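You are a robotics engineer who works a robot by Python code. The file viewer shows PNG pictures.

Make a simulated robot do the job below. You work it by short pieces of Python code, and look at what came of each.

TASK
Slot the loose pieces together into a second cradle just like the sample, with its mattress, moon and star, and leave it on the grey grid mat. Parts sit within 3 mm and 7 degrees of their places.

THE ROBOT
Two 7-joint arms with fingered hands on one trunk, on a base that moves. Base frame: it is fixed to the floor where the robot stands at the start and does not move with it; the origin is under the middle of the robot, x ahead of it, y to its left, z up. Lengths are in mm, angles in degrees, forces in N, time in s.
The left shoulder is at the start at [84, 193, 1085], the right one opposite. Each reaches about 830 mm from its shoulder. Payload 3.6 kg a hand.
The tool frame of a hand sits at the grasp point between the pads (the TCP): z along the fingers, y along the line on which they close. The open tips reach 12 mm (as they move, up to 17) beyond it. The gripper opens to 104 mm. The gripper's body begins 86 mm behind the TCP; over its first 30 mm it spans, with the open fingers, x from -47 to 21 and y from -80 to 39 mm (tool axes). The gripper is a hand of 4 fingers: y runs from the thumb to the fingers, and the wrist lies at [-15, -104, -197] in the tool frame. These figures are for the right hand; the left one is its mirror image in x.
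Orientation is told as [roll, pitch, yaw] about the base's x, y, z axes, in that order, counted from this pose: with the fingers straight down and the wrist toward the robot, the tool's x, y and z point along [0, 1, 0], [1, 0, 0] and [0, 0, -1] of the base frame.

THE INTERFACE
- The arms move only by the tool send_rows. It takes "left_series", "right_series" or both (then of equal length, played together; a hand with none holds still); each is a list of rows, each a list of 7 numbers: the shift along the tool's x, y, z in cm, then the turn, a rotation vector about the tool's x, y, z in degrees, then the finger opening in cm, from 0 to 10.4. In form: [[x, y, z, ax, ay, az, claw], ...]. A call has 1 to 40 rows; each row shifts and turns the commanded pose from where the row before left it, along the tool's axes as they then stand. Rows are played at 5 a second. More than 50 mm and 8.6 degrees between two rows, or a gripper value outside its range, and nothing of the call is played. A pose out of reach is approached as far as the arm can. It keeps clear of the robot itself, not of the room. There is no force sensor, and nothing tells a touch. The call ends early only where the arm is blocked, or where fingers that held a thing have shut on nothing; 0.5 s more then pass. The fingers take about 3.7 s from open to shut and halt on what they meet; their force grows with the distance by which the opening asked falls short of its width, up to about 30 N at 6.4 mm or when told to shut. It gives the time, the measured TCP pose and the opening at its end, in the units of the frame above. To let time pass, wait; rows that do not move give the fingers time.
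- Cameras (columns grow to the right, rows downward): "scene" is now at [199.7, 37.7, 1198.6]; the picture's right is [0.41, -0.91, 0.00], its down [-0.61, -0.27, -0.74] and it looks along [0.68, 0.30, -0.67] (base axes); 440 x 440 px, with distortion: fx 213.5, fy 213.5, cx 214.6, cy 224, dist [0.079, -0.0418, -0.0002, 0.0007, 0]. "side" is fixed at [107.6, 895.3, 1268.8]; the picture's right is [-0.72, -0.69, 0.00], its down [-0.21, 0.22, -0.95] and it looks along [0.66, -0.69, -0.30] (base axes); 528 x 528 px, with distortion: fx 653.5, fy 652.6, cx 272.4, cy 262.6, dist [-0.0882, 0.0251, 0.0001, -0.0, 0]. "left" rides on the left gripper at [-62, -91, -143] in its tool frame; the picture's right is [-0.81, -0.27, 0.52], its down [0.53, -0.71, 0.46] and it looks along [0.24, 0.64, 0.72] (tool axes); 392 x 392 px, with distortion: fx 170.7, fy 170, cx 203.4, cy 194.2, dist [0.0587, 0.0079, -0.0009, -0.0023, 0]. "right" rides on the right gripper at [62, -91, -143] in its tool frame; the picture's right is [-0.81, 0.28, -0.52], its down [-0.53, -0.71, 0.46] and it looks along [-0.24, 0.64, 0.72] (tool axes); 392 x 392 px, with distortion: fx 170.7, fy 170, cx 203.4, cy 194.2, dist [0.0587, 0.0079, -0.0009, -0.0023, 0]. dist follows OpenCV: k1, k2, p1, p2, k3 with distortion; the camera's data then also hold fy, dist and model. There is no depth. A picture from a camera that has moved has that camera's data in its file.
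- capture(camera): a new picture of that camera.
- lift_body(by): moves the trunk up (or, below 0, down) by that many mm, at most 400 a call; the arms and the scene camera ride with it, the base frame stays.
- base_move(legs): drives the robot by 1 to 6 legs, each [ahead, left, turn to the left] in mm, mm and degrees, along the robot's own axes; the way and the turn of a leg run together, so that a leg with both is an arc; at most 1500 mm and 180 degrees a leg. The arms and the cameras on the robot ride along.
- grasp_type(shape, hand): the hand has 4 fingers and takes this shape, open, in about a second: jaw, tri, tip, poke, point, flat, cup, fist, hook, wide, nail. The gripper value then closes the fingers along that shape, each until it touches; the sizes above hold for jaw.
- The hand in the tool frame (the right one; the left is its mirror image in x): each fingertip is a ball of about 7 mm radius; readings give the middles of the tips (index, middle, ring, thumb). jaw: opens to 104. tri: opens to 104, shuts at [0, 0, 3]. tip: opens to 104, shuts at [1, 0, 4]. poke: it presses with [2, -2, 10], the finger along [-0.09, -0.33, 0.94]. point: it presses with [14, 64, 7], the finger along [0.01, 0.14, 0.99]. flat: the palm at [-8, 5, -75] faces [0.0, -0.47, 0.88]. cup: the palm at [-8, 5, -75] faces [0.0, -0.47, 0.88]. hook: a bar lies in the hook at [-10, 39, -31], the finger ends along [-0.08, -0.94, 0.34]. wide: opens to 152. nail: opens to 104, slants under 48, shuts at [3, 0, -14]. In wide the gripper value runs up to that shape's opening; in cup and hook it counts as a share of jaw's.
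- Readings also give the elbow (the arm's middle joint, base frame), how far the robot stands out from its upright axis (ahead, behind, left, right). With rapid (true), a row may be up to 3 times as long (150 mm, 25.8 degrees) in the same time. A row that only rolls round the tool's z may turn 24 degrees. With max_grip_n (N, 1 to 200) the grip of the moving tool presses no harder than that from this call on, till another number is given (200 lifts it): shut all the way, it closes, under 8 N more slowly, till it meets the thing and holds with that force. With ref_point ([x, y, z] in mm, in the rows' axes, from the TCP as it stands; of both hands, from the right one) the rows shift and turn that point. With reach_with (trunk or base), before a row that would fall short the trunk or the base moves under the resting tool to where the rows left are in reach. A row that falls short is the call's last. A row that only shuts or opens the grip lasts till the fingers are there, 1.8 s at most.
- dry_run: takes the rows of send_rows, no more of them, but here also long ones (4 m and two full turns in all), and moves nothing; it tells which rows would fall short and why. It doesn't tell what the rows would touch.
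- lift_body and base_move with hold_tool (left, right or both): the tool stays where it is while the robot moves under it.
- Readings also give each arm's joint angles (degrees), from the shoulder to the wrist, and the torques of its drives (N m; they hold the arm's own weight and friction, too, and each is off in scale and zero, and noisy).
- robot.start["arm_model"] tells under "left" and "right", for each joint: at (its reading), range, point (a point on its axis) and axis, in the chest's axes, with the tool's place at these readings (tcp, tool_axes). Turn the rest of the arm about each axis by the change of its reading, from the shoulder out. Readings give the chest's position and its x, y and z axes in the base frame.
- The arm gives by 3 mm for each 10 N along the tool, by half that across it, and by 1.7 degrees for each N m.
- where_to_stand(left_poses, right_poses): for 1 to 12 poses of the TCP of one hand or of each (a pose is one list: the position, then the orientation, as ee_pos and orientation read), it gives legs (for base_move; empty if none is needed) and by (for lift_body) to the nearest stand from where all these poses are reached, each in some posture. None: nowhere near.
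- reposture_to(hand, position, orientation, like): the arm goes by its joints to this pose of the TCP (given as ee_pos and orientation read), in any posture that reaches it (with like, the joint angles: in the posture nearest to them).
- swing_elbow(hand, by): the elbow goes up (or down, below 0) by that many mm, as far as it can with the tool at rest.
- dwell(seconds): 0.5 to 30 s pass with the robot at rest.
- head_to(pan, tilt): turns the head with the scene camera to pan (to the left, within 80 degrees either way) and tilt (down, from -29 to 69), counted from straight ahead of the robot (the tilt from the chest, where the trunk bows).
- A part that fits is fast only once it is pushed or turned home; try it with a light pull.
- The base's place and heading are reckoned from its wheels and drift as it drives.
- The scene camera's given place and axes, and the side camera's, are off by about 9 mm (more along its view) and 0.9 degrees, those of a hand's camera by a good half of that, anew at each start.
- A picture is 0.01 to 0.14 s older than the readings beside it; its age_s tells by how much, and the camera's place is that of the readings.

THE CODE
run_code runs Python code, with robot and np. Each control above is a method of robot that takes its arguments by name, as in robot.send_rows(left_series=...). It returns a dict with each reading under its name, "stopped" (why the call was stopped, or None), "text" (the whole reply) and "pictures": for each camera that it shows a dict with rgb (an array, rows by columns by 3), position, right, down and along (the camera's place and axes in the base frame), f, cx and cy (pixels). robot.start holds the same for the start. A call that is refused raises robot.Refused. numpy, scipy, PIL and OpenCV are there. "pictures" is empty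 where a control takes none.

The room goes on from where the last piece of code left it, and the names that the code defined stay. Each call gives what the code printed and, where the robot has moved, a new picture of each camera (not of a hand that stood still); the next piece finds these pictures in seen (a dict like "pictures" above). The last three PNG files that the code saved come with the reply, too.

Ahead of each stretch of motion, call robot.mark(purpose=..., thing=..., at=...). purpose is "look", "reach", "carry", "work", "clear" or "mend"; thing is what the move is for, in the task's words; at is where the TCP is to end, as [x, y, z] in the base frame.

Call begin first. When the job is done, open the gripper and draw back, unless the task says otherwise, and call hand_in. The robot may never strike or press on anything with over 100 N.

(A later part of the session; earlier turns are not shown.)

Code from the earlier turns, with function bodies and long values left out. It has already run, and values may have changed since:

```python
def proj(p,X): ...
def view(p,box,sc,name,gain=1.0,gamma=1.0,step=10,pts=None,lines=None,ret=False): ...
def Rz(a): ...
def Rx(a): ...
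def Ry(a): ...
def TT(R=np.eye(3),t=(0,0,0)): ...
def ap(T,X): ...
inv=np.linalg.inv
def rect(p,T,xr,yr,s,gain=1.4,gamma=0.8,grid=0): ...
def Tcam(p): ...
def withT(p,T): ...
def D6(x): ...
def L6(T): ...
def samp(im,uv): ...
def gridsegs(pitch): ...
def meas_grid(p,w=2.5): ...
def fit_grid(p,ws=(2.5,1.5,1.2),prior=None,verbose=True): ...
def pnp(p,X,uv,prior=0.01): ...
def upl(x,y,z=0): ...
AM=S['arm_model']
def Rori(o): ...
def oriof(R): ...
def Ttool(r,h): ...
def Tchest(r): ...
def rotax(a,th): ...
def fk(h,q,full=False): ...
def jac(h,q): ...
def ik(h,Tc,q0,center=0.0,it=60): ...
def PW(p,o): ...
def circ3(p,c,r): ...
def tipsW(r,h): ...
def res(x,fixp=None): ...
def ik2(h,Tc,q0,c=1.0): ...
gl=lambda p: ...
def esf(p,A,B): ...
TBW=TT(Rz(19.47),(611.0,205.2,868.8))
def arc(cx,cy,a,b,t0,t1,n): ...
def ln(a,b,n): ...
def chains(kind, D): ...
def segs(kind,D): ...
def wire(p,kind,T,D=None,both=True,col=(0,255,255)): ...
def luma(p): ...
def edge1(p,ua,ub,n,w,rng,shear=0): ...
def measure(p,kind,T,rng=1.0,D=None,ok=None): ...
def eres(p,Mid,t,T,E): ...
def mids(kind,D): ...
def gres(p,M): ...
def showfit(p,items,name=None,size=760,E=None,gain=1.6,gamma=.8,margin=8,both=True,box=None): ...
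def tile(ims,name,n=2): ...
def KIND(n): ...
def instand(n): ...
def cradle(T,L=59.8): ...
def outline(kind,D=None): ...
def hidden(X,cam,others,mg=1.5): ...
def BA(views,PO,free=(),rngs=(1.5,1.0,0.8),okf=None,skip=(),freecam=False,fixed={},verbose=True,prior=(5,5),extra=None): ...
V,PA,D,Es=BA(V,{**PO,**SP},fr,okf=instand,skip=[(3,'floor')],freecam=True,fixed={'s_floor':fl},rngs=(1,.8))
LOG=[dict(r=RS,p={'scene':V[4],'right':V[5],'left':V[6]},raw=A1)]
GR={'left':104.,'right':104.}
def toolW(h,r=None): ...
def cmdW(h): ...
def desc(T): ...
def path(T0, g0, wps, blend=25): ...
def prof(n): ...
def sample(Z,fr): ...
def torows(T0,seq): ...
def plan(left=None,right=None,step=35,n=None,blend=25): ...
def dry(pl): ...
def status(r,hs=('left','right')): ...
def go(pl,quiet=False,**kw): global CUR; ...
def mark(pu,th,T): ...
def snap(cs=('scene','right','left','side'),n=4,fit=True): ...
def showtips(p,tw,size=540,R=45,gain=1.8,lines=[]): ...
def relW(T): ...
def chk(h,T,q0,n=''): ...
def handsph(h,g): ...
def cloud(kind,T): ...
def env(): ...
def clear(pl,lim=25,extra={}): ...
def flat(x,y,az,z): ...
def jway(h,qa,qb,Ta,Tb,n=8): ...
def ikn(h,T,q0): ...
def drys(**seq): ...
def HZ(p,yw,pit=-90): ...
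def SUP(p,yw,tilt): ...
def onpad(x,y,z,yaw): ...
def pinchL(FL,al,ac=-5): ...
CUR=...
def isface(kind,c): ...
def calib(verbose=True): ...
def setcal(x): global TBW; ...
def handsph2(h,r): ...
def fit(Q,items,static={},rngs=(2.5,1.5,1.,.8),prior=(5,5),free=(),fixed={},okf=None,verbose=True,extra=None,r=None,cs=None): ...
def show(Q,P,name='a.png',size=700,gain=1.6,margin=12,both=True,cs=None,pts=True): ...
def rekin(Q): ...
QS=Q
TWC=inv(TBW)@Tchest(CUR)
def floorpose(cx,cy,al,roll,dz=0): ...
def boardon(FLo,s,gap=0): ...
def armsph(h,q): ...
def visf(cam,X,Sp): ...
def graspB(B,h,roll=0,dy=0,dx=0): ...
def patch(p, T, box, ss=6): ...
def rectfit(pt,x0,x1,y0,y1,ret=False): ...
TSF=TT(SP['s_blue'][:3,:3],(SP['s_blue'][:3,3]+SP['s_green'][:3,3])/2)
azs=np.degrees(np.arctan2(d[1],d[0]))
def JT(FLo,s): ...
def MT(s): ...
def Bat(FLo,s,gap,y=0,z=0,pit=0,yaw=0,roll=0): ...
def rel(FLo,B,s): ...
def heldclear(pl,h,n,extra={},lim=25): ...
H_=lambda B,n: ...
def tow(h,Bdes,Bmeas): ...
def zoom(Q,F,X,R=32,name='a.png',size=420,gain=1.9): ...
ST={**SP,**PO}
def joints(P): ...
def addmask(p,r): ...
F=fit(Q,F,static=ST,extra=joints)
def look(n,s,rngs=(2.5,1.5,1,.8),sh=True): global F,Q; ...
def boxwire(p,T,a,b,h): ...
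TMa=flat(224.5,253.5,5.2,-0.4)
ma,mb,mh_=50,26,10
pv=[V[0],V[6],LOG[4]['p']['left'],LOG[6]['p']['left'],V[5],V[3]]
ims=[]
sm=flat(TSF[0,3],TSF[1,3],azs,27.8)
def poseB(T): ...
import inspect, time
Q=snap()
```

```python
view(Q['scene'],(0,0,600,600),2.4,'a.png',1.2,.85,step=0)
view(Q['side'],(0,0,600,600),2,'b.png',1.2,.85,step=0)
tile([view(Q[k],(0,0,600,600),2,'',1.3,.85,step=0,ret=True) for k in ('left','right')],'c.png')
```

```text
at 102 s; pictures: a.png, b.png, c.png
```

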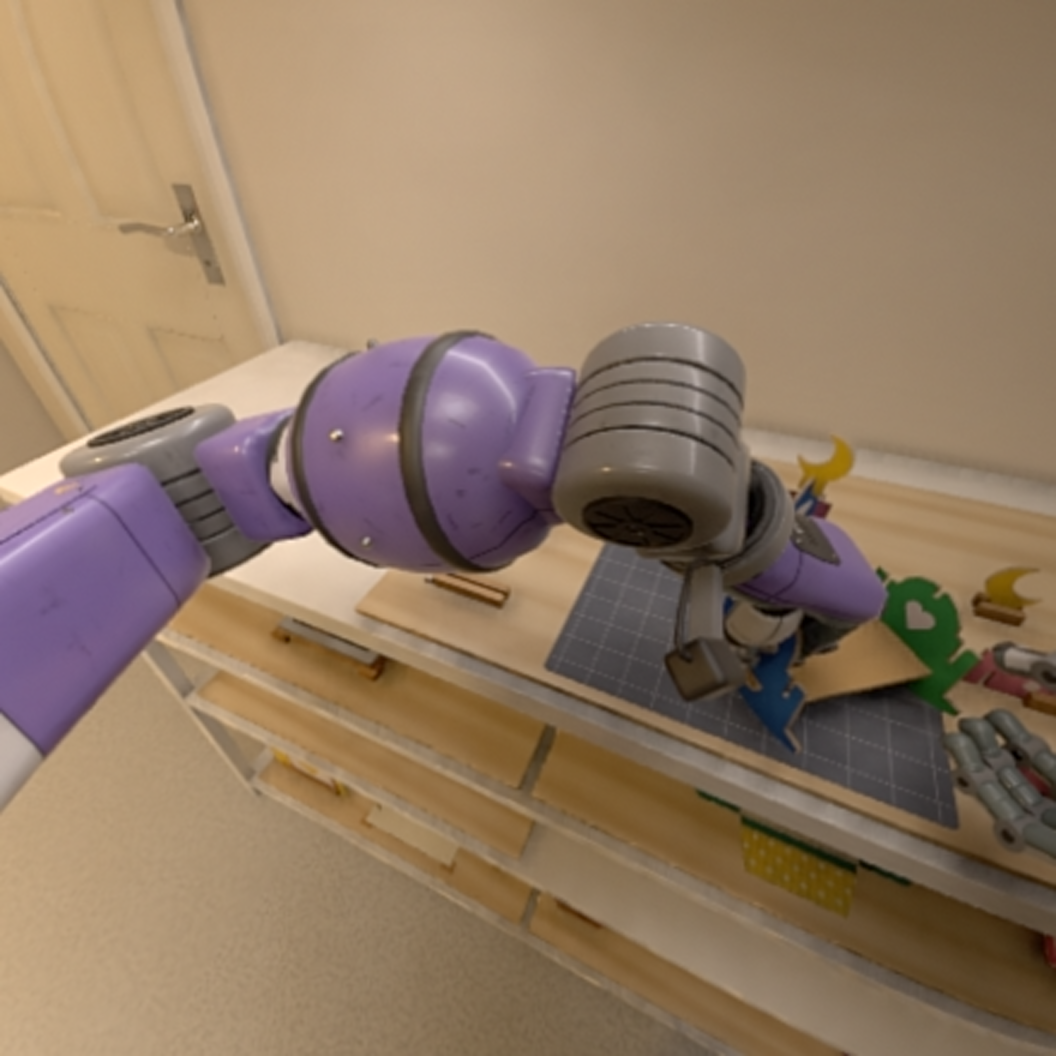

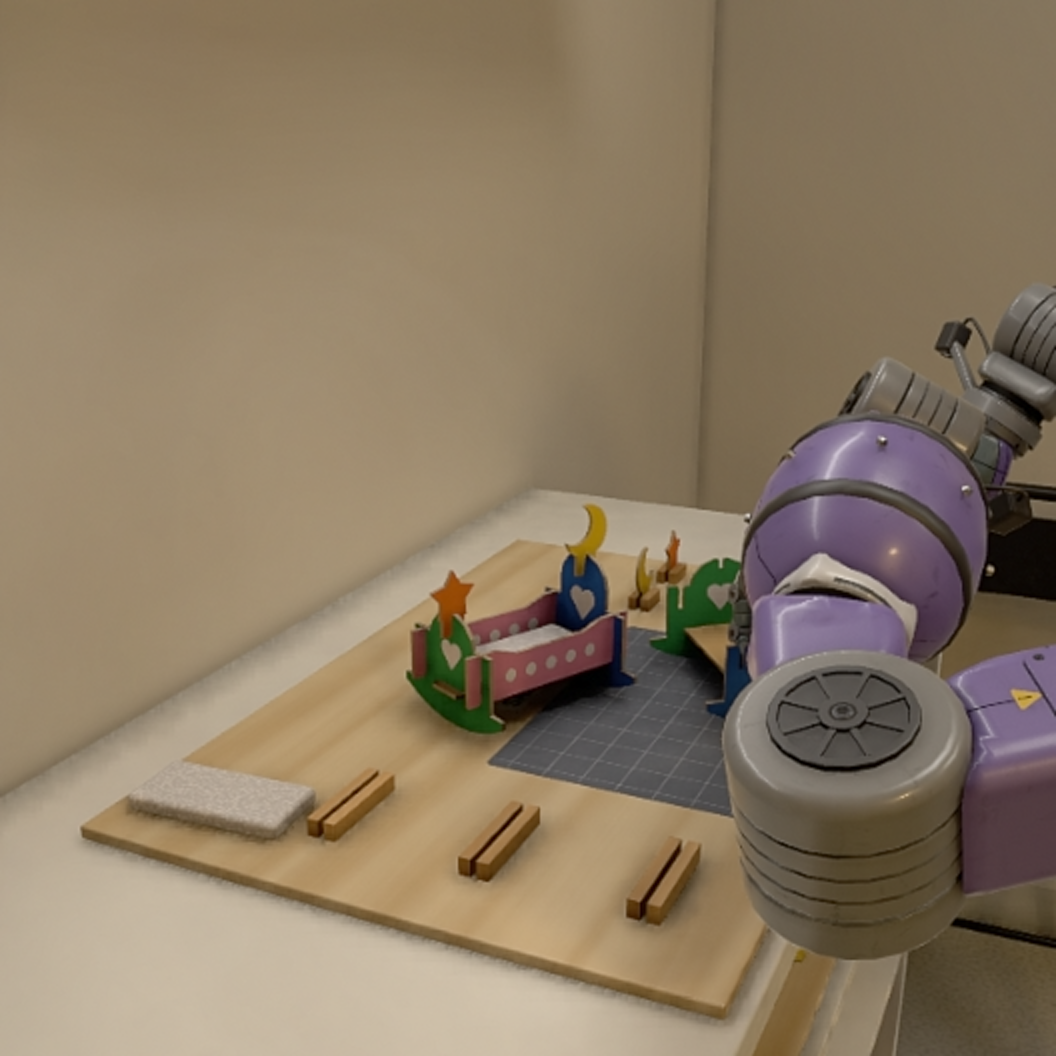

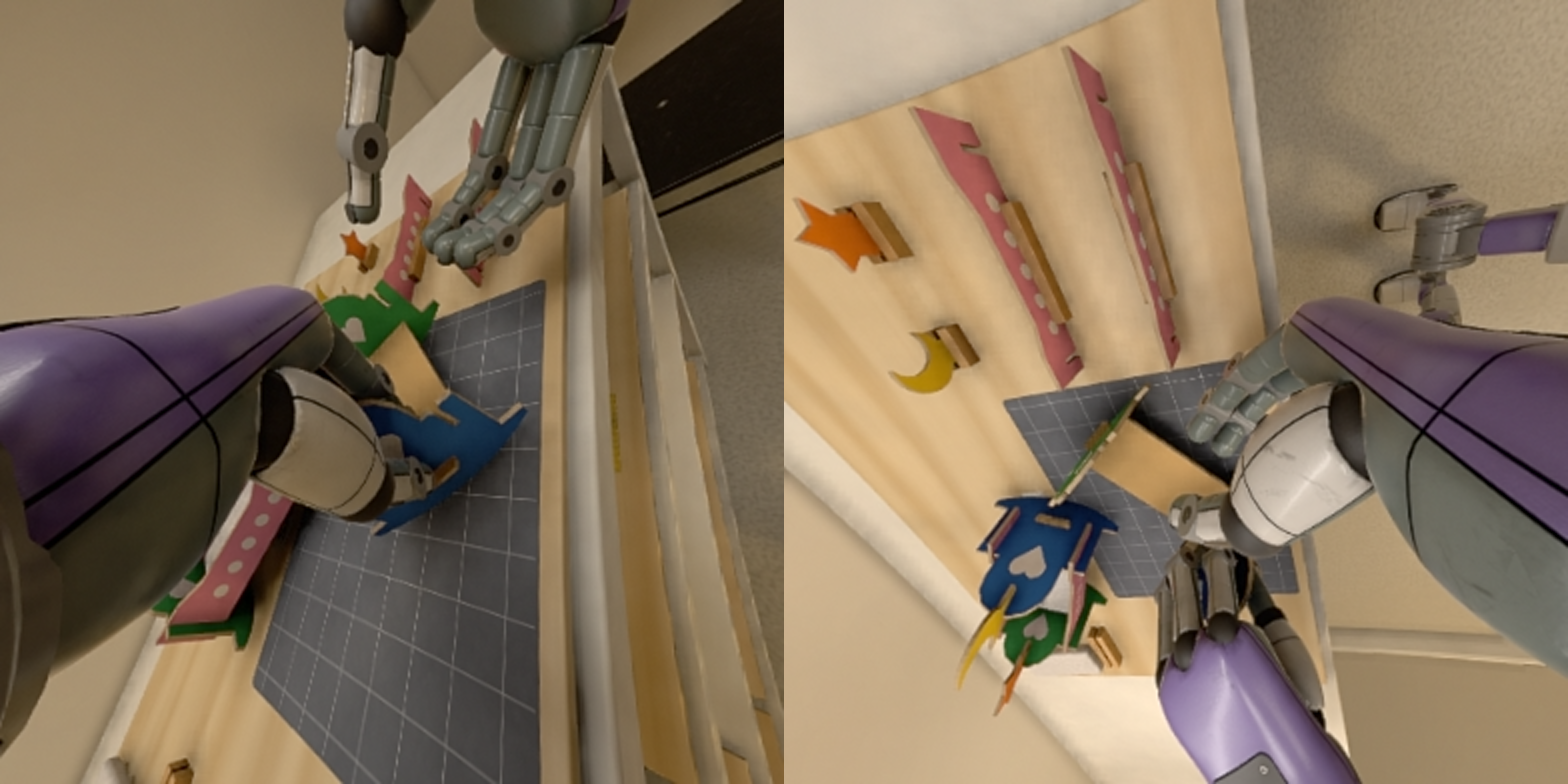

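```python
print({k:v for k,v in CUR.items() if k not in('pictures','text')})
print(AM['left']['range'],AM['right']['range'])
print(TWC.round(2))
def baseW(r=None):
    r=r or CUR
    return None
TWb=inv(TBW)@TT(Rz(19.8),(114.2,43.7,0));print(desc(TWb),TWb[:3,3])
def chestat(dx,dy,th,dz=0): return TT(t=(0,0,dz))@TWb@TT(Rz(th),(dx,dy,0))@inv(TWb)@TWC
seeds={'left':[[107,32,-69,125,57,-77,27],[60,30,-40,80,30,0,0],[80,10,-80,30,0,0,0],[80,10,-30,40,90,0,0]],'right':None}
print([ (l['r']['right_joint angles'],l['r']['left_joint angles']) for l in LOG[:6]])
print(robot.start['right_joint angles'],robot.start['left_joint angles'])
```

```text
{'stopped': None, 'time': 102.4, 'left_ee_pos': [560.5, 178.4, 914.2], 'left_orientation': [11.0, -3.9, -38.5], 'left_grip_width': 0.0, 'left_shape': 'jaw', 'left_fingertips': [[-5.4, 4.7, 3.6], [12.0, 3.9, 3.3], [28.1, 3.3, 0.6], [-0.5, -8.8, 2.8]], 'left_joint angles': [107.2, 32.0, -68.6, 125.1, 56.7, -77.0, 26.9], 'left_joint torques': [15.03, -0.84, 7.41, 2.1, -0.61, 0.46, 0.13], 'left_elbow': [332.9, 485.1, 1015.1], 'right_ee_pos': [584.5, 68.8, 959.2], 'right_orientation': [8.1, 70.6, -112.9], 'right_grip_width': 27.8, 'right_shape': 'jaw', 'right_fingertips': [[6.3, 21.7, 4.4], [-10.8, 22.4, 4.0], [-28.3, 22.6, -0.9], [-0.1, -22.9, 3.1]], 'right_joint angles': [113.1, 72.1, -68.9, 144.2, -103.1, 71.8, 33.1], 'right_joint torques': [9.42, 2.55, 6.36, -1.16, -0.45, -0.51, 0.07], 'right_elbow': [468.9, -335.1, 1070.0], "left joints allow a turn about the tool's z of": [200.0, -130.0], 'trunk travel left (down, up)': [-314.0, 222.0], 'robot x, y, heading': [114.2, 43.7, 19.8], 'stands out': [514.0, 281.0, 404.0, 545.0], 'chest position': [176.3, 70.9, 1094.6], 'chest axes': [[0.7849, 0.2807, -0.5524], [-0.3368, 0.9416, 0.0], [0.5201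, 0.1861, 0.8336]], 'head pan, tilt': [23.9, 42.2]}
[[-66.0, 170.0], [-23.0, 147.0], [-147.0, 147.0], [2.0, 144.0], [-164.0, 164.0], [-115.0, 115.0], [-172.0, 172.0]] [[-66.0, 170.0], [-23.0, 147.0], [-147.0, 147.0], [2.0, 144.0], [-164.0, 164.0], [-115.0, 115.0], [-172.0, 172.0]]
[[   0.83   -0.      0.55 -457.25]
 [   0.      1.      0.     18.44]
 [  -0.55    0.      0.83  227.61]
 [   0.      0.      0.      1.  ]]
[-523.84   14.34 -867.89] [180.    0.   90.3] [-523.84   14.34 -867.89]
[([149.1, 21.1, -62.8, 109.8, -92.6, 115.2, -94.4], [99.1, 68.2, -13.3, 111.6, 77.5, -112.2, 27.1]), ([149.1, 21.1, -62.7, 109.8, -92.6, 115.2, -94.5], [93.6, 61.1, -41.5, 133.5, 60.5, -97.6, 57.4]), ([149.1, 21.1, -62.7, 109.8, -92.6, 115.2, -94.5], [86.0, 62.9, -44.0, 134.7, 53.5, -91.2, 58.1]), ([149.2, 21.1, -62.7, 109.8, -92.6, 115.2, -94.5], [75.3, 91.1, -66.7, 122.2, -71.3, -62.0, 144.6]), ([149.2, 21.1, -62.7, 109.8, -92.6, 115.2, -94.4], [-10.4, 134.9, 0.7, 77.4, 7.4, 49.3, 85.4]), ([149.1, 21.1, -62.8, 109.8, -92.6, 115.2, -94.4], [13.6, 134.4, -18.7, 112.8, 13.9, 14.3, 95.8])]
[149.1, 21.1, -62.8, 109.8, -92.6, 115.2, -94.4] [99.1, 68.2, -13.3, 111.6, 77.5, -112.2, 27.1]
at 102 s; pictures: none, as the robot has not moved
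```

```python
rs=np.random.RandomState(0)
def best_ik(h,T,C=None,seeds=None,n=6):
    C=TWC if C is None else C;rg=np.array(AM[h]['range']);o=[]
    S=seeds or [rg[:,0]+rs.rand(7)*(rg[:,1]-rg[:,0]) for _ in range(n)]
    for q0 in S:
        q,e,m,pts=ik2(h,inv(C)@T,np.array(q0,float),.5);o.append((e,m,q,ap(C,pts[3]),ap(C,pts[5])))
    o.sort(key=lambda v:max(v[0],1.5)*10-v[1]);return o
def pr(n,o,k=1):
    for e,m,q,el,wr in o[:k]: print(n,'err %.0f m %.0f'%(e,m),q.round(0),'el',el.round(0),'wr',wr.round(0))
t0=time.time()
for h,y in(('left',38),('left',-142),('right',38),('right',-142)):
    pr(f'place {h} {y}',best_ik(h,PW((-21,-53,41),(0,0,y))),3)
for b in((100,0,0),(130,0,0),(80,0,-25),(80,0,30),(80,80,20),(100,100,0)):
    C=chestat(*b)
    for h,y in(('left',95),('left',-85),('right',95)):
        pr(f'{b} {h} {y}',best_ik(h,PW((222,253,12),(0,0,y)),C,n=4))
print(time.time()-t0)
```

```text
place left 38 err 0 m 20 [ 144.   -3. -108.   93.   82.  -95.  130.] el [-148.  170.  319.] wr [-112. -106.  238.]
place left 38 err 0 m 20 [ 144.   -3. -108.   93.   82.  -95.  130.] el [-148.  170.  319.] wr [-112. -106.  238.]
place left 38 err 119 m 0 [ 170.  -19. -140.  120.   67.  -53. -172.] el [-226.   92.  411.] wr [-193.  -29.  150.]
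place left -142 err 0 m 23 [125.   5. -88.  58. 128. -92. -88.] el [-128.  210.  226.] wr [ 71.  -0. 238.]
place left -142 err 35 m 0 [ 125.  -22.  -79.    2.  114. -114. -111.] el [-162.   68.  229.] wr [113. -22. 232.]
place left -142 err 40 m 0 [ 154.   -6. -147.   66. -164.  -73. -121.] el [-162.  165.  352.] wr [ 57.  15. 236.]
place right 38 err 0 m 24 [111.  48. -71. 120.  67. -72.  34.] el [-213. -386.  176.] wr [ -94. -129.  238.]
place right 38 err 0 m 24 [ 123.   49.  -85.  120. -110.   63. -142.] el [-214. -392.  217.] wr [ -94. -129.  238.]
place right 38 err 0 m 15 [-36. 132.  70. 120.  75. -49.  43.] el [-220. -385.  289.] wr [ -94. -129.  238.]
place right -142 err 85 m 0 [-51. 147.  90.  96. -70. 111.  28.] el [-163. -319.  241.] wr [ -8. -75. 255.]
place right -142 err 85 m 0 [ -51.  147.   90.   96.  110. -111. -152.] el [-163. -319.  241.] wr [ -8. -75. 255.]
place right -142 err 133 m 0 [-36. 147.  65.  86. 122. -99. 172.] el [-177. -321.  303.] wr [  35. -129.  255.]
(100, 0, 0) left 95 err 0 m 6 [  98.  -17.   21.   54.  112.  108. -106.] el [-57. 131. 113.] wr [216. 148. 209.]
(100, 0, 0) left -85 err 0 m 28 [118.  32. -76.  37. 115. -87. -81.] el [-61. 352. 199.] wr [228. 358. 209.]
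(100, 0, 0) right 95 err 48 m 0 [122. -23. -90.  12. -58.  63. 114.] el [-65. -24. 210.] wr [186. 120. 204.]
(130, 0, 0) left 95 err 0 m 3 [  92.  -20.   18.   68.  110.  111. -113.] el [-43. 117.  85.] wr [216. 148. 209.]
(130, 0, 0) left -85 err 0 m 35 [120.  41. -84.  55. -59.  80. 106.] el [-59. 397. 203.] wr [228. 358. 209.]
(130, 0, 0) right 95 err 30 m 0 [122. -23. -90.  15. 122. -65. -64.] el [-35. -24. 211.] wr [210. 130. 206.]
(80, 0, -25) left 95 err 0 m 18 [-24. 129.  34.  78.  91. -93. 136.] el [-16. 288. 309.] wr [216. 148. 209.]
(80, 0, -25) left -85 err 0 m 36 [-24. 111.  35.  59. -29.  72.  91.] el [-56. 365. 267.] wr [228. 358. 209.]
(80, 0, -25) right 95 err 158 m 0 [118. -23. -90.  50. -67.  41. 124.] el [-136. -172.  190.] wr [ 78.  23. 179.]
(80, 0, 30) left 95 err 68 m 0 [123. -23. -90.  26.  54. -92. 111.] el [-157.  237.  212.] wr [124. 170. 209.]
(80, 0, 30) left -85 err 88 m 0 [ 130.  -12. -147.   20. -164.  -69. -104.] el [-169.  310.  226.] wr [114. 363. 194.]
(80, 0, 30) right 95 err 0 m 39 [119.  23. -79.  41. -71.  69. 127.] el [ 29. -41. 199.] wr [246. 150. 209.]
(80, 80, 20) left 95 err 50 m 0 [123. -23. -90.  22.  56. -98. 116.] el [-124.  264.  214.] wr [150. 170. 211.]
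(80, 80, 20) left -85 err 43 m 9 [120. -11. -64.  11. -80.  81.  95.] el [-121.  332.  213.] wr [167. 354. 210.]
(80, 80, 20) right 95 err 0 m 7 [133. -16. 124.  40.  97.  82.  81.] el [-37. 112. 253.] wr [246. 150. 209.]
(100, 100, 0) left 95 err 0 m 1 [ 102.  -22.   11.   42.  -59. -114.   89.] el [-59. 202. 137.] wr [216. 148. 209.]
(100, 100, 0) left -85 err 0 m 39 [121.  28. -86.  48. -59.  76. 111.] el [-52. 432. 207.] wr [228. 358. 209.]
(100, 100, 0) right 95 err 18 m 8 [122. -15. -84.  11. 118. -74. -73.] el [-48.  38. 212.] wr [222. 142. 208.]
6.439334392547607
at 102 s; pictures: none, as the robot has not moved
```

```python
Fc=F['floor'][:3,3];ax=np.array([np.cos(np.radians(-52)),np.sin(np.radians(-52)),0]);nr=np.array([-ax[1],ax[0],0])
zz=lambda p,z:np.r_[p[:2],z]
qL=[118,32,-76,57,115,-87,-81];qR=[123,49,-85,120,-110,63,-130]
tasks=[('left','mpick',PW((230,253.5,12),(0,0,-85)),qL),('left','mplace',PW(zz(Fc,41),(0,0,-142)),qL),('left','mhigh',PW(zz(Fc,130),(0,0,-142)),qL),('left','blue',PW((-58,-8,60),(11,-4,-58)),[107,32,-69,125,57,-77,27]),
('right','rA',PW((23,-215,28),(0,0,0)),qR),('right','rB',PW((-52,-215,28),(0,0,0)),qR),('right','near',PW(zz(Fc-32*nr,55),(0,0,42)),qR),('right','far',PW(zz(Fc+32*nr,55),(0,0,42)),qR),
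('right','star',PW((108,-259,36),(0,0,0)),qR),('right','moonp',PW(zz(Fc-60*ax,125),(0,0,42)),qR),('right','starp',PW(zz(Fc+60*ax,105),(0,0,42)),qR)]
for b in((0,0,0),(100,0,0),(70,0,-10),(60,0,-15),(45,0,-20),(30,0,-25),(10,0,-30),(50,40,-20),(60,-30,-15)):
    C=chestat(*b);o=[]
    for h,n,T,q0 in tasks:
        e,m,q,el,wr=best_ik(h,T,C,[q0])[0];rg=np.array(AM[h]['range']);j=np.minimum(q-rg[:,0],rg[:,1]-q).argmin()+1
        o.append('%s %s'%(n,'E%.0f'%e if e>1.5 else '%.0f(q%d)'%(m,j)))
    print(b,' | '.join(o))
```

```text
(0, 0, 0) mpick E64 | mplace 24(q6) | mhigh 17(q6) | blue 19(q4) | rA 27(q4) | rB 10(q4) | near 19(q4) | far 23(q7) | star 33(q7) | moonp 22(q4) | starp 9(q7)
(100, 0, 0) mpick 27(q4) | mplace 34(q6) | mhigh 27(q6) | blue 0(q4) | rA 5(q4) | rB E37 | near E9 | far 9(q4) | star 26(q4) | moonp 3(q4) | starp 13(q4)
(70, 0, -10) mpick 25(q4) | mplace 34(q6) | mhigh 27(q6) | blue E8 | rA 18(q4) | rB 2(q4) | near 11(q4) | far 24(q4) | star 39(q7) | moonp 15(q4) | starp 16(q7)
(60, 0, -15) mpick 26(q6) | mplace 34(q6) | mhigh 27(q6) | blue E15 | rA 24(q4) | rB 8(q4) | near 17(q4) | far 27(q7) | star 37(q7) | moonp 21(q4) | starp 12(q7)
(45, 0, -20) mpick 21(q4) | mplace 34(q6) | mhigh 26(q6) | blue E18 | rA 32(q4) | rB 15(q4) | near 24(q7) | far 22(q7) | star 34(q7) | moonp 29(q4) | starp 7(q7)
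(30, 0, -25) mpick E2 | mplace 33(q6) | mhigh 25(q6) | blue E21 | rA 41(q4) | rB 22(q4) | near 19(q7) | far 15(q7) | star 29(q7) | moonp 26(q7) | starp 2(q7)
(10, 0, -30) mpick E11 | mplace 32(q6) | mhigh 24(q6) | blue E19 | rA 42(q2) | rB 31(q4) | near 12(q7) | far 7(q7) | star 21(q7) | moonp 19(q7) | starp E11
(50, 40, -20) mpick 30(q6) | mplace 35(q6) | mhigh 27(q6) | blue E7 | rA 33(q4) | rB 15(q4) | near 18(q7) | far 17(q7) | star 28(q7) | moonp 25(q4) | starp 2(q7)
(60, -30, -15) mpick 10(q4) | mplace 33(q6) | mhigh 26(q6) | blue E24 | rA 24(q4) | rB 7(q4) | near 18(q4) | far 30(q7) | star 42(q7) | moonp 24(q4) | starp 17(q7)
at 102 s; pictures: none, as the robot has not moved
```

```python
FR=lambda:{n:cloud(KIND(n),T) for n,T in F.items()}
TL=cmdW('left');print(desc(TL),desc(toolW('left')),GR)
up=lambda T,dz,dx=0,dy=0:TT(t=(dx,dy,dz))@T
p1={'left':[(up(TL,-.5),14),(up(TL,-.8),22),(up(TL,-.8),22)]}
d=dry(p1)
TR=cmdW('right');qr=np.array(CUR['right_joint angles'])
TRg=PW((5,-222,105),(0,0,0));qg=chk('right',TRg,qR)
for T in jway('right',qr,qg,TR,TRg,6): print(desc(T))
TLg=PW((95,195,135),(0,0,-80));chk('left',TLg,qL)
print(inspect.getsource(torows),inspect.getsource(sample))
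```

```text
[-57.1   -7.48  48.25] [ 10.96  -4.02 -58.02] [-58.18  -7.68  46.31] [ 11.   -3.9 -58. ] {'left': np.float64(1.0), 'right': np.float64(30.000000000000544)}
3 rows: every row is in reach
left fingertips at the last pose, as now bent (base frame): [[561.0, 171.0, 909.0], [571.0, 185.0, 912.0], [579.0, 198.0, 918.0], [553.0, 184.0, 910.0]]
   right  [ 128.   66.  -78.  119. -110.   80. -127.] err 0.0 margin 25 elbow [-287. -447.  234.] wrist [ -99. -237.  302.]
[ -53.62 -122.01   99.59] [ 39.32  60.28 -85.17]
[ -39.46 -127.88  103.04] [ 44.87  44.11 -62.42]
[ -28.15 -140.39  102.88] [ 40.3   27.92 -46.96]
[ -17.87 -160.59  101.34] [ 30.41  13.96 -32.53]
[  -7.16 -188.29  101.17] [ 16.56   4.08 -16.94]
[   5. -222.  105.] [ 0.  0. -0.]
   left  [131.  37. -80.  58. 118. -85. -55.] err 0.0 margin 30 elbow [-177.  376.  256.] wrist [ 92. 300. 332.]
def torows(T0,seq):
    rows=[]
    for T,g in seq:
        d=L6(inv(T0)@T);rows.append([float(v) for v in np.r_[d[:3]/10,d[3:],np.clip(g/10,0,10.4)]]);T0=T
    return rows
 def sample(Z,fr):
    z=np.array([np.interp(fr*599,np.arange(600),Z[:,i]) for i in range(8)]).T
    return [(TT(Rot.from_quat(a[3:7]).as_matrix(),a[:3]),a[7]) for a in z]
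at 102 s; pictures: scene, side
```

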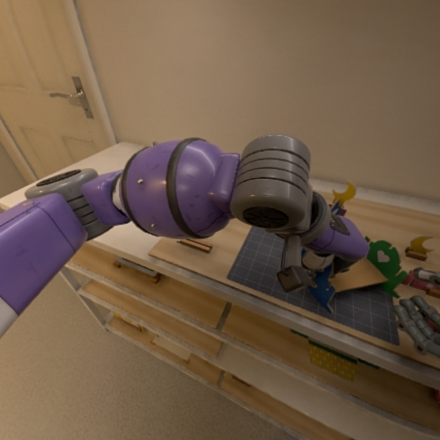

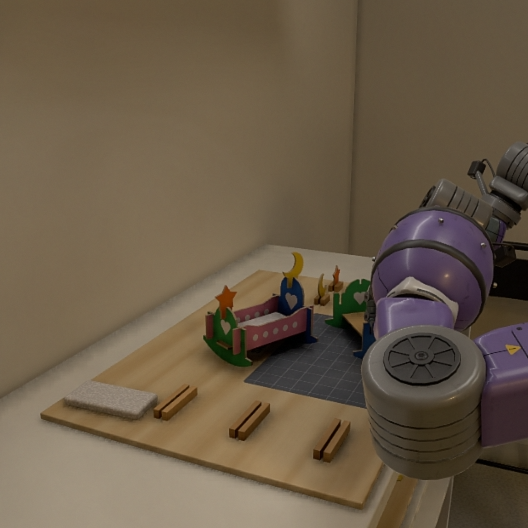

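```python
mark('clear','blue end board',up(TL,80))
go(p1)
Q=snap();F=fit(Q,F,static=ST,extra=joints)
print('blue',rel(F['floor'],F['blue'],-1),'green',rel(F['floor'],F['green'],1))
show(Q,F,'a.png')
```

```text
t 104.1 stopped None chest [176.2, 70.9, 1094.6] {"left joints allow a turn about the tool's z of": [200.0, -130.0]} None
  left [-57.97  -6.8   45.41] [ 11.   -3.9 -58. ] err [-0.74 -1.18  1.85  0.12  0.04  0.01] grip 21.8 
    q [107.1, 32.0, -68.6, 125.2, 56.5, -77.0, 26.9] tq [14.85, -1.27, 7.7, 1.86, -0.59, 0.5, 0.13] 
    tips [[-5.8, 18.0, 4.4], [11.0, 18.1, 4.1], [28.4, 18.7, 0.1], [-0.1, -19.2, 3.1]]
scene 51 med 0.084 corr [-1.36  0.25  0.66  0.01  0.16 -0.06]
right 34 med 0.063 corr [ 1.37  0.34 -0.31 -0.17 -0.45 -0.17]
left 65 med 0.046 corr [ 1.75 -0.05 -0.67  0.04  0.05 -0.02]
green [  28.6  -111.07   -0.04] chg [ -3.74   1.25 -17.    13.69   3.77  -0.39] sd [0.15 0.08 0.15 0.12 0.13 0.15] {'scene': (33, 0.6), 'right': (27, 0.7), 'left': (14, 0.4), 'side': (32, 0.5)}
floor [-14.22 -59.17  25.54] chg [ 8.44  1.67 -0.97  0.58 -0.53  1.43] sd [0.28 0.09 0.1  0.13 0.11 0.14] {'scene': (10, 0.5), 'right': (18, 0.4), 'left': (10, 0.3), 'side': (8, 0.6)}
blue [-57.32  -5.92  -0.38] chg [ -0.45  -0.71   0.22 -13.41  -0.88  -0.6 ] sd [0.2  0.11 0.31 0.26 0.27 0.16] {'scene': (17, 0.3), 'left': (23, 0.8), 'side': (13, 0.5)}
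blue [ -6.55   0.01   0.09   0.06 -12.61  -2.5 ] green [ -7.     0.1    0.03  -0.25 -10.36   1.72]
at 105 s; pictures: scene, left, side, a.png
```

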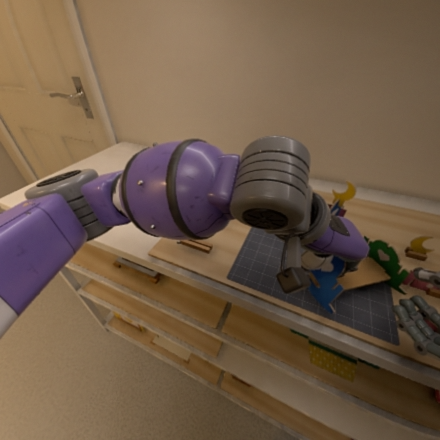

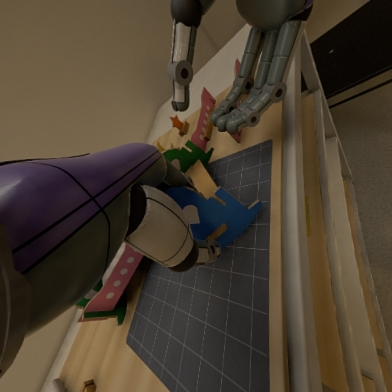

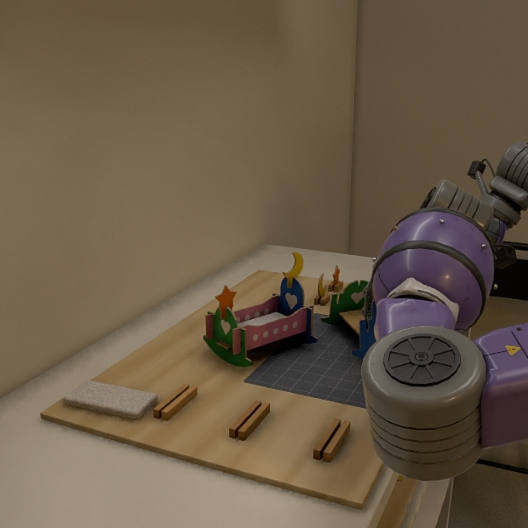

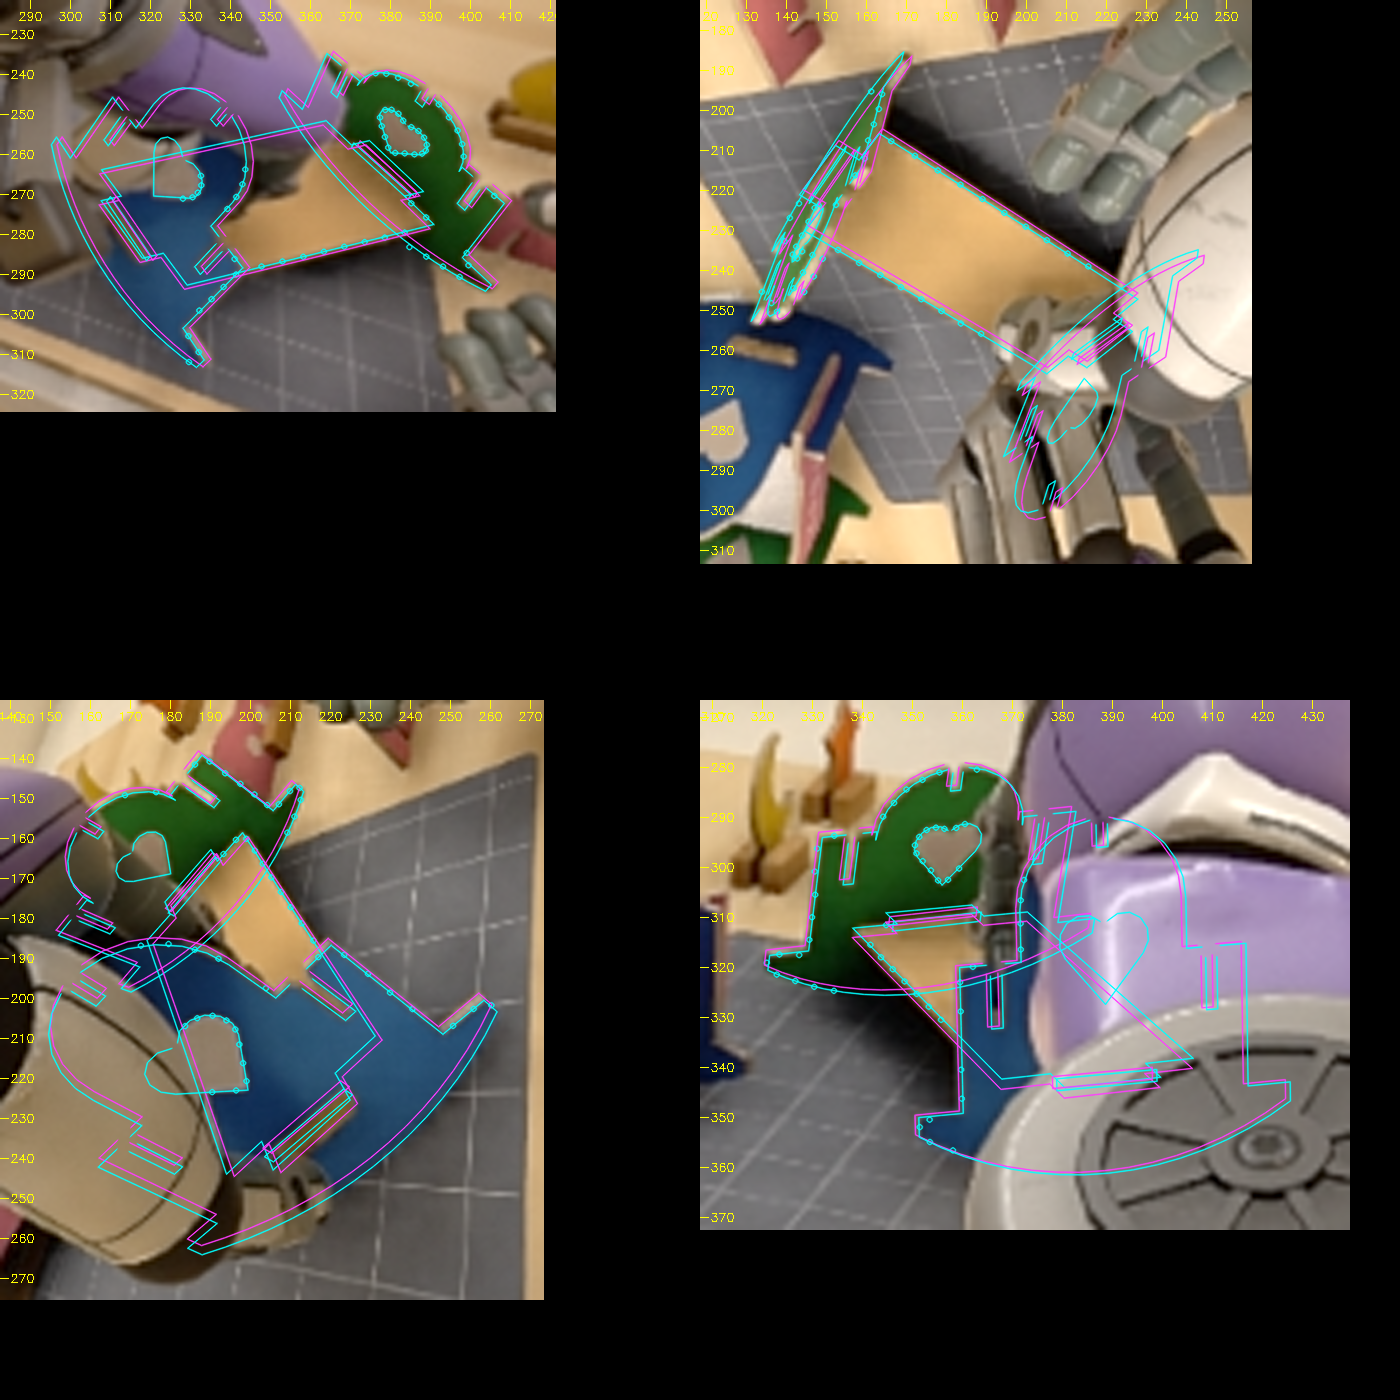

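```python
Q=snap();F=fit(Q,F,static=ST,extra=joints)
print('blue',rel(F['floor'],F['blue'],-1),'green',rel(F['floor'],F['green'],1))
F2=fit(Q,F,static=ST,rngs=(1,.8))
print('blue',rel(F2['floor'],F2['blue'],-1),'green',rel(F2['floor'],F2['green'],1))
tp=tipsW(CUR,'left');print('tips in blue',ap(inv(F['blue']),tp),'tips in floor',ap(inv(F['floor']),tp))
s=handsph('left',22);print(np.c_[ap(inv(F['blue'])@toolW('left'),s[:,:3]),s[:,3]][[0,3,6,12,15,18,24,27,30]].round(1))
zoom(Q,F,JT(F['floor'],-1)[:3,3],R=45,name='a.png');zoom(Q,F,JT(F['floor'],1)[:3,3],R=45,name='b.png')
```

```text
scene 50 med 0.073 corr [-1.39  0.21  0.66  0.01  0.17 -0.06]
right 35 med 0.073 corr [ 1.72 -0.01  0.24 -0.23 -0.55 -0.26]
left 65 med 0.047 corr [ 1.8  -0.04 -0.74  0.05  0.05 -0.02]
green [  28.61 -111.11   -0.33] chg [ 0.02 -0.29  0.02  0.6   1.5  -0.28] sd [0.24 0.16 0.27 0.26 0.33 0.25] {'scene': (5, 1.6), 'right': (9, 0.9), 'left': (8, 1.4), 'side': (6, 0.5)}
floor [-16.1  -56.86  24.76] chg [-2.98  0.   -0.77 -0.07 -0.41 -0.28] sd [0.14 0.1  0.12 0.16 0.14 0.16] {'scene': (10, 0.5), 'right': (19, 0.4), 'left': (11, 0.8), 'side': (9, 0.5)}
blue [-57.65  -5.38  -0.39] chg [-0.06 -0.14  0.61 -0.2   1.7   0.29] sd [0.22 0.14 0.35 0.32 0.33 0.17] {'scene': (16, 0.4), 'left': (24, 1.0), 'side': (12, 0.6)}
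blue [ -9.     0.04   1.24   0.12 -13.21  -0.49] green [ -4.25   0.22  -0.     0.01 -10.54   3.52]
green [  29.31 -110.85   -0.56] chg [-0.69 -0.28 -0.23  0.52  1.02 -1.13] sd [0.39 0.23 0.3  0.28 0.34 0.47] {'scene': (6, 2.2), 'right': (12, 0.8), 'left': (8, 1.1), 'side': (7, 0.7)}
floor [-16.03 -56.89  24.74] chg [ 0.06  0.03 -0.02  0.07 -0.14 -0.22] sd [0.14 0.1  0.12 0.17 0.15 0.2 ] {'scene': (11, 0.4), 'right': (19, 0.4), 'left': (11, 0.3), 'side': (9, 0.5)}
blue [-57.91  -5.5   -0.29] chg [ 0.28  0.08  0.1  -0.01 -0.2   0.21] sd [0.26 0.14 0.34 0.3  0.33 0.2 ] {'scene': (17, 0.3), 'left': (23, 0.7), 'side': (10, 0.7)}
blue [ -8.88   0.49   1.51   0.45 -13.37  -0.46] green [ -4.27   0.57  -0.43   1.   -10.88   4.87]
tips in blue [[  7.91  44.68  -9.09]
 [ -8.45  48.42 -10.03]
 [-24.67  55.89 -10.38]
 [ -1.64  36.58  26.42]] tips in floor [[-47.45  -8.    17.08]
 [-45.55   8.35  20.45]
 [-43.37  24.58  27.6 ]
 [-83.8    1.85  17.28]]
[[  8.2  45.   -9.    7. ]
 [ 14.5  64.8 -11.3   8. ]
 [ 20.8  84.6 -13.6   9. ]
 [ -8.4  48.5  -9.9   7. ]
 [ -4.1  68.7 -12.3   8. ]
 [  0.3  88.9 -14.8   9. ]
 [-24.3  55.7  -9.7   7. ]
 [-22.3  74.5 -12.8   8. ]
 [-20.2  93.2 -16.    9. ]]
at 107 s; pictures: a.png, b.png
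```

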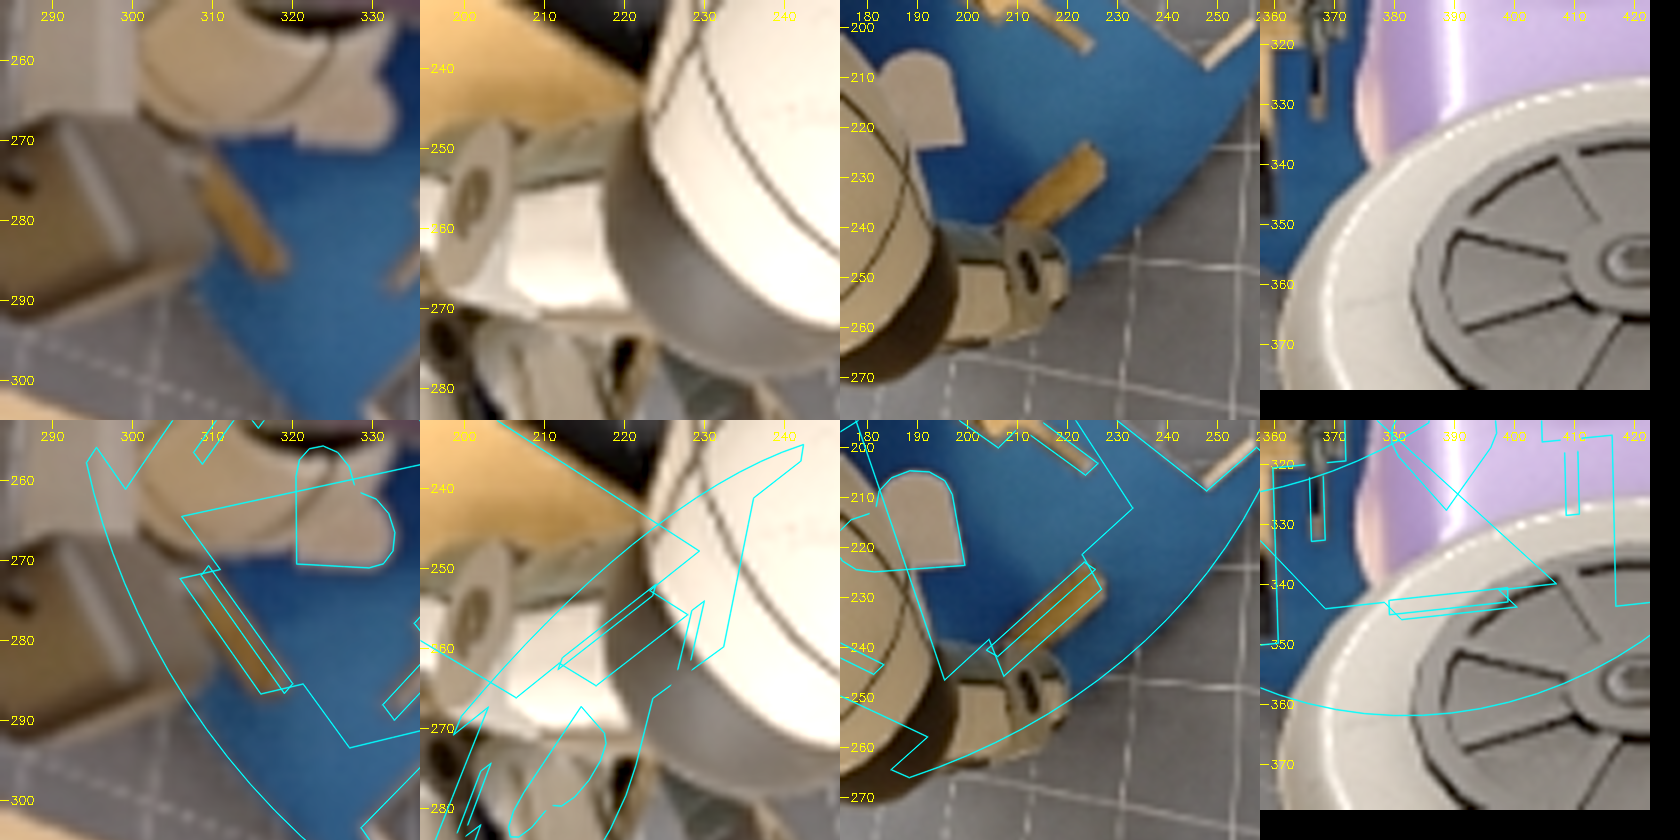

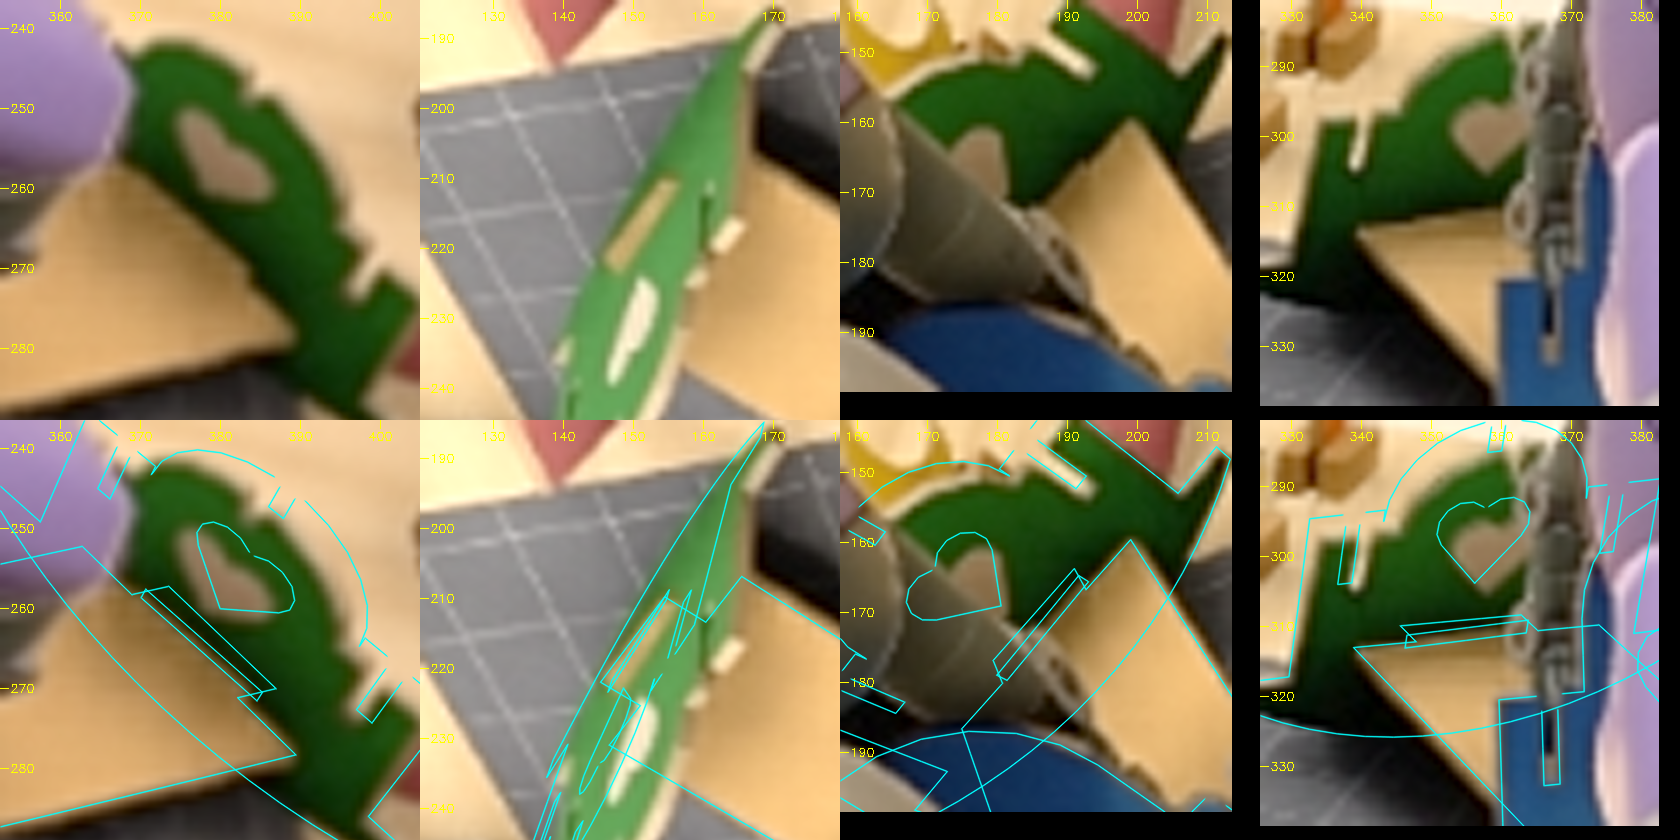

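```python
Qa=Q
g=dict(F);g['green']=Bat(F['floor'],1,-7.5,0,.5,-17,2)
Fa=fit(Qa,g,static=ST,rngs=(3,2,1.5,1,.8))
print('blue',rel(Fa['floor'],Fa['blue'],-1),'green',rel(Fa['floor'],Fa['green'],1))
Q=snap();F=fit(Q,Fa,static=ST)
print('blue',rel(F['floor'],F['blue'],-1),'green',rel(F['floor'],F['green'],1))
show(Q,F,'a.png')
```

```text
green [  28.79 -111.69    0.23] chg [-0.02 -1.07 -0.66 -0.21  1.2  -0.32] sd [0.22 0.12 0.14 0.13 0.11 0.24] {'scene': (29, 0.6), 'right': (35, 0.5), 'left': (12, 2.0), 'side': (16, 1.4)}
floor [-16.06 -56.9   24.74] chg [ 0.05  0.   -0.02  0.11 -0.17 -0.22] sd [0.14 0.1  0.12 0.16 0.14 0.19] {'scene': (10, 0.4), 'right': (19, 0.4), 'left': (12, 0.4), 'side': (10, 1.1)}
blue [-57.79  -5.59  -0.32] chg [ 0.25  0.09 -0.06  0.13 -0.29  0.18] sd [0.27 0.14 0.32 0.29 0.34 0.21] {'scene': (17, 0.5), 'left': (23, 0.7), 'side': (11, 0.6)}
blue [ -8.98   0.44   1.52   0.46 -13.26  -0.56] green [ -6.51   0.1   -0.46   0.07 -16.6    3.47]
scene 48 med 0.08 corr [-1.16  0.2   0.56  0.01  0.13 -0.05]
right 39 med 0.06 corr [ 1.28  0.08  0.09 -0.21 -0.46 -0.2 ]
left 65 med 0.049 corr [ 1.74 -0.07 -0.67  0.05  0.06 -0.02]
green [  26.9  -114.44   -0.52] chg [ 3.25 -0.95 -0.51  3.    5.18 -1.59] sd [4.44 4.74 3.2  2.7  4.52 4.03] {'scene': (5, 0.2)}
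floor [-16.06 -56.9   24.74] chg [ 0.  0.  0. -0. -0.  0.] sd [5. 5. 5. 5. 5. 5.] {}
blue [-57.95  -5.34  -0.24] chg [-0.03  0.01  0.31 -0.26  0.15  0.01] sd [0.24 0.14 0.3  0.27 0.32 0.19] {'scene': (15, 0.5), 'left': (24, 0.6), 'side': (11, 0.7)}
blue [ -8.8    0.4    1.57   0.45 -13.53  -0.41] green [ -6.76  -4.11  -1.7    0.98 -19.55   8.85]
at 108 s; pictures: a.png
```

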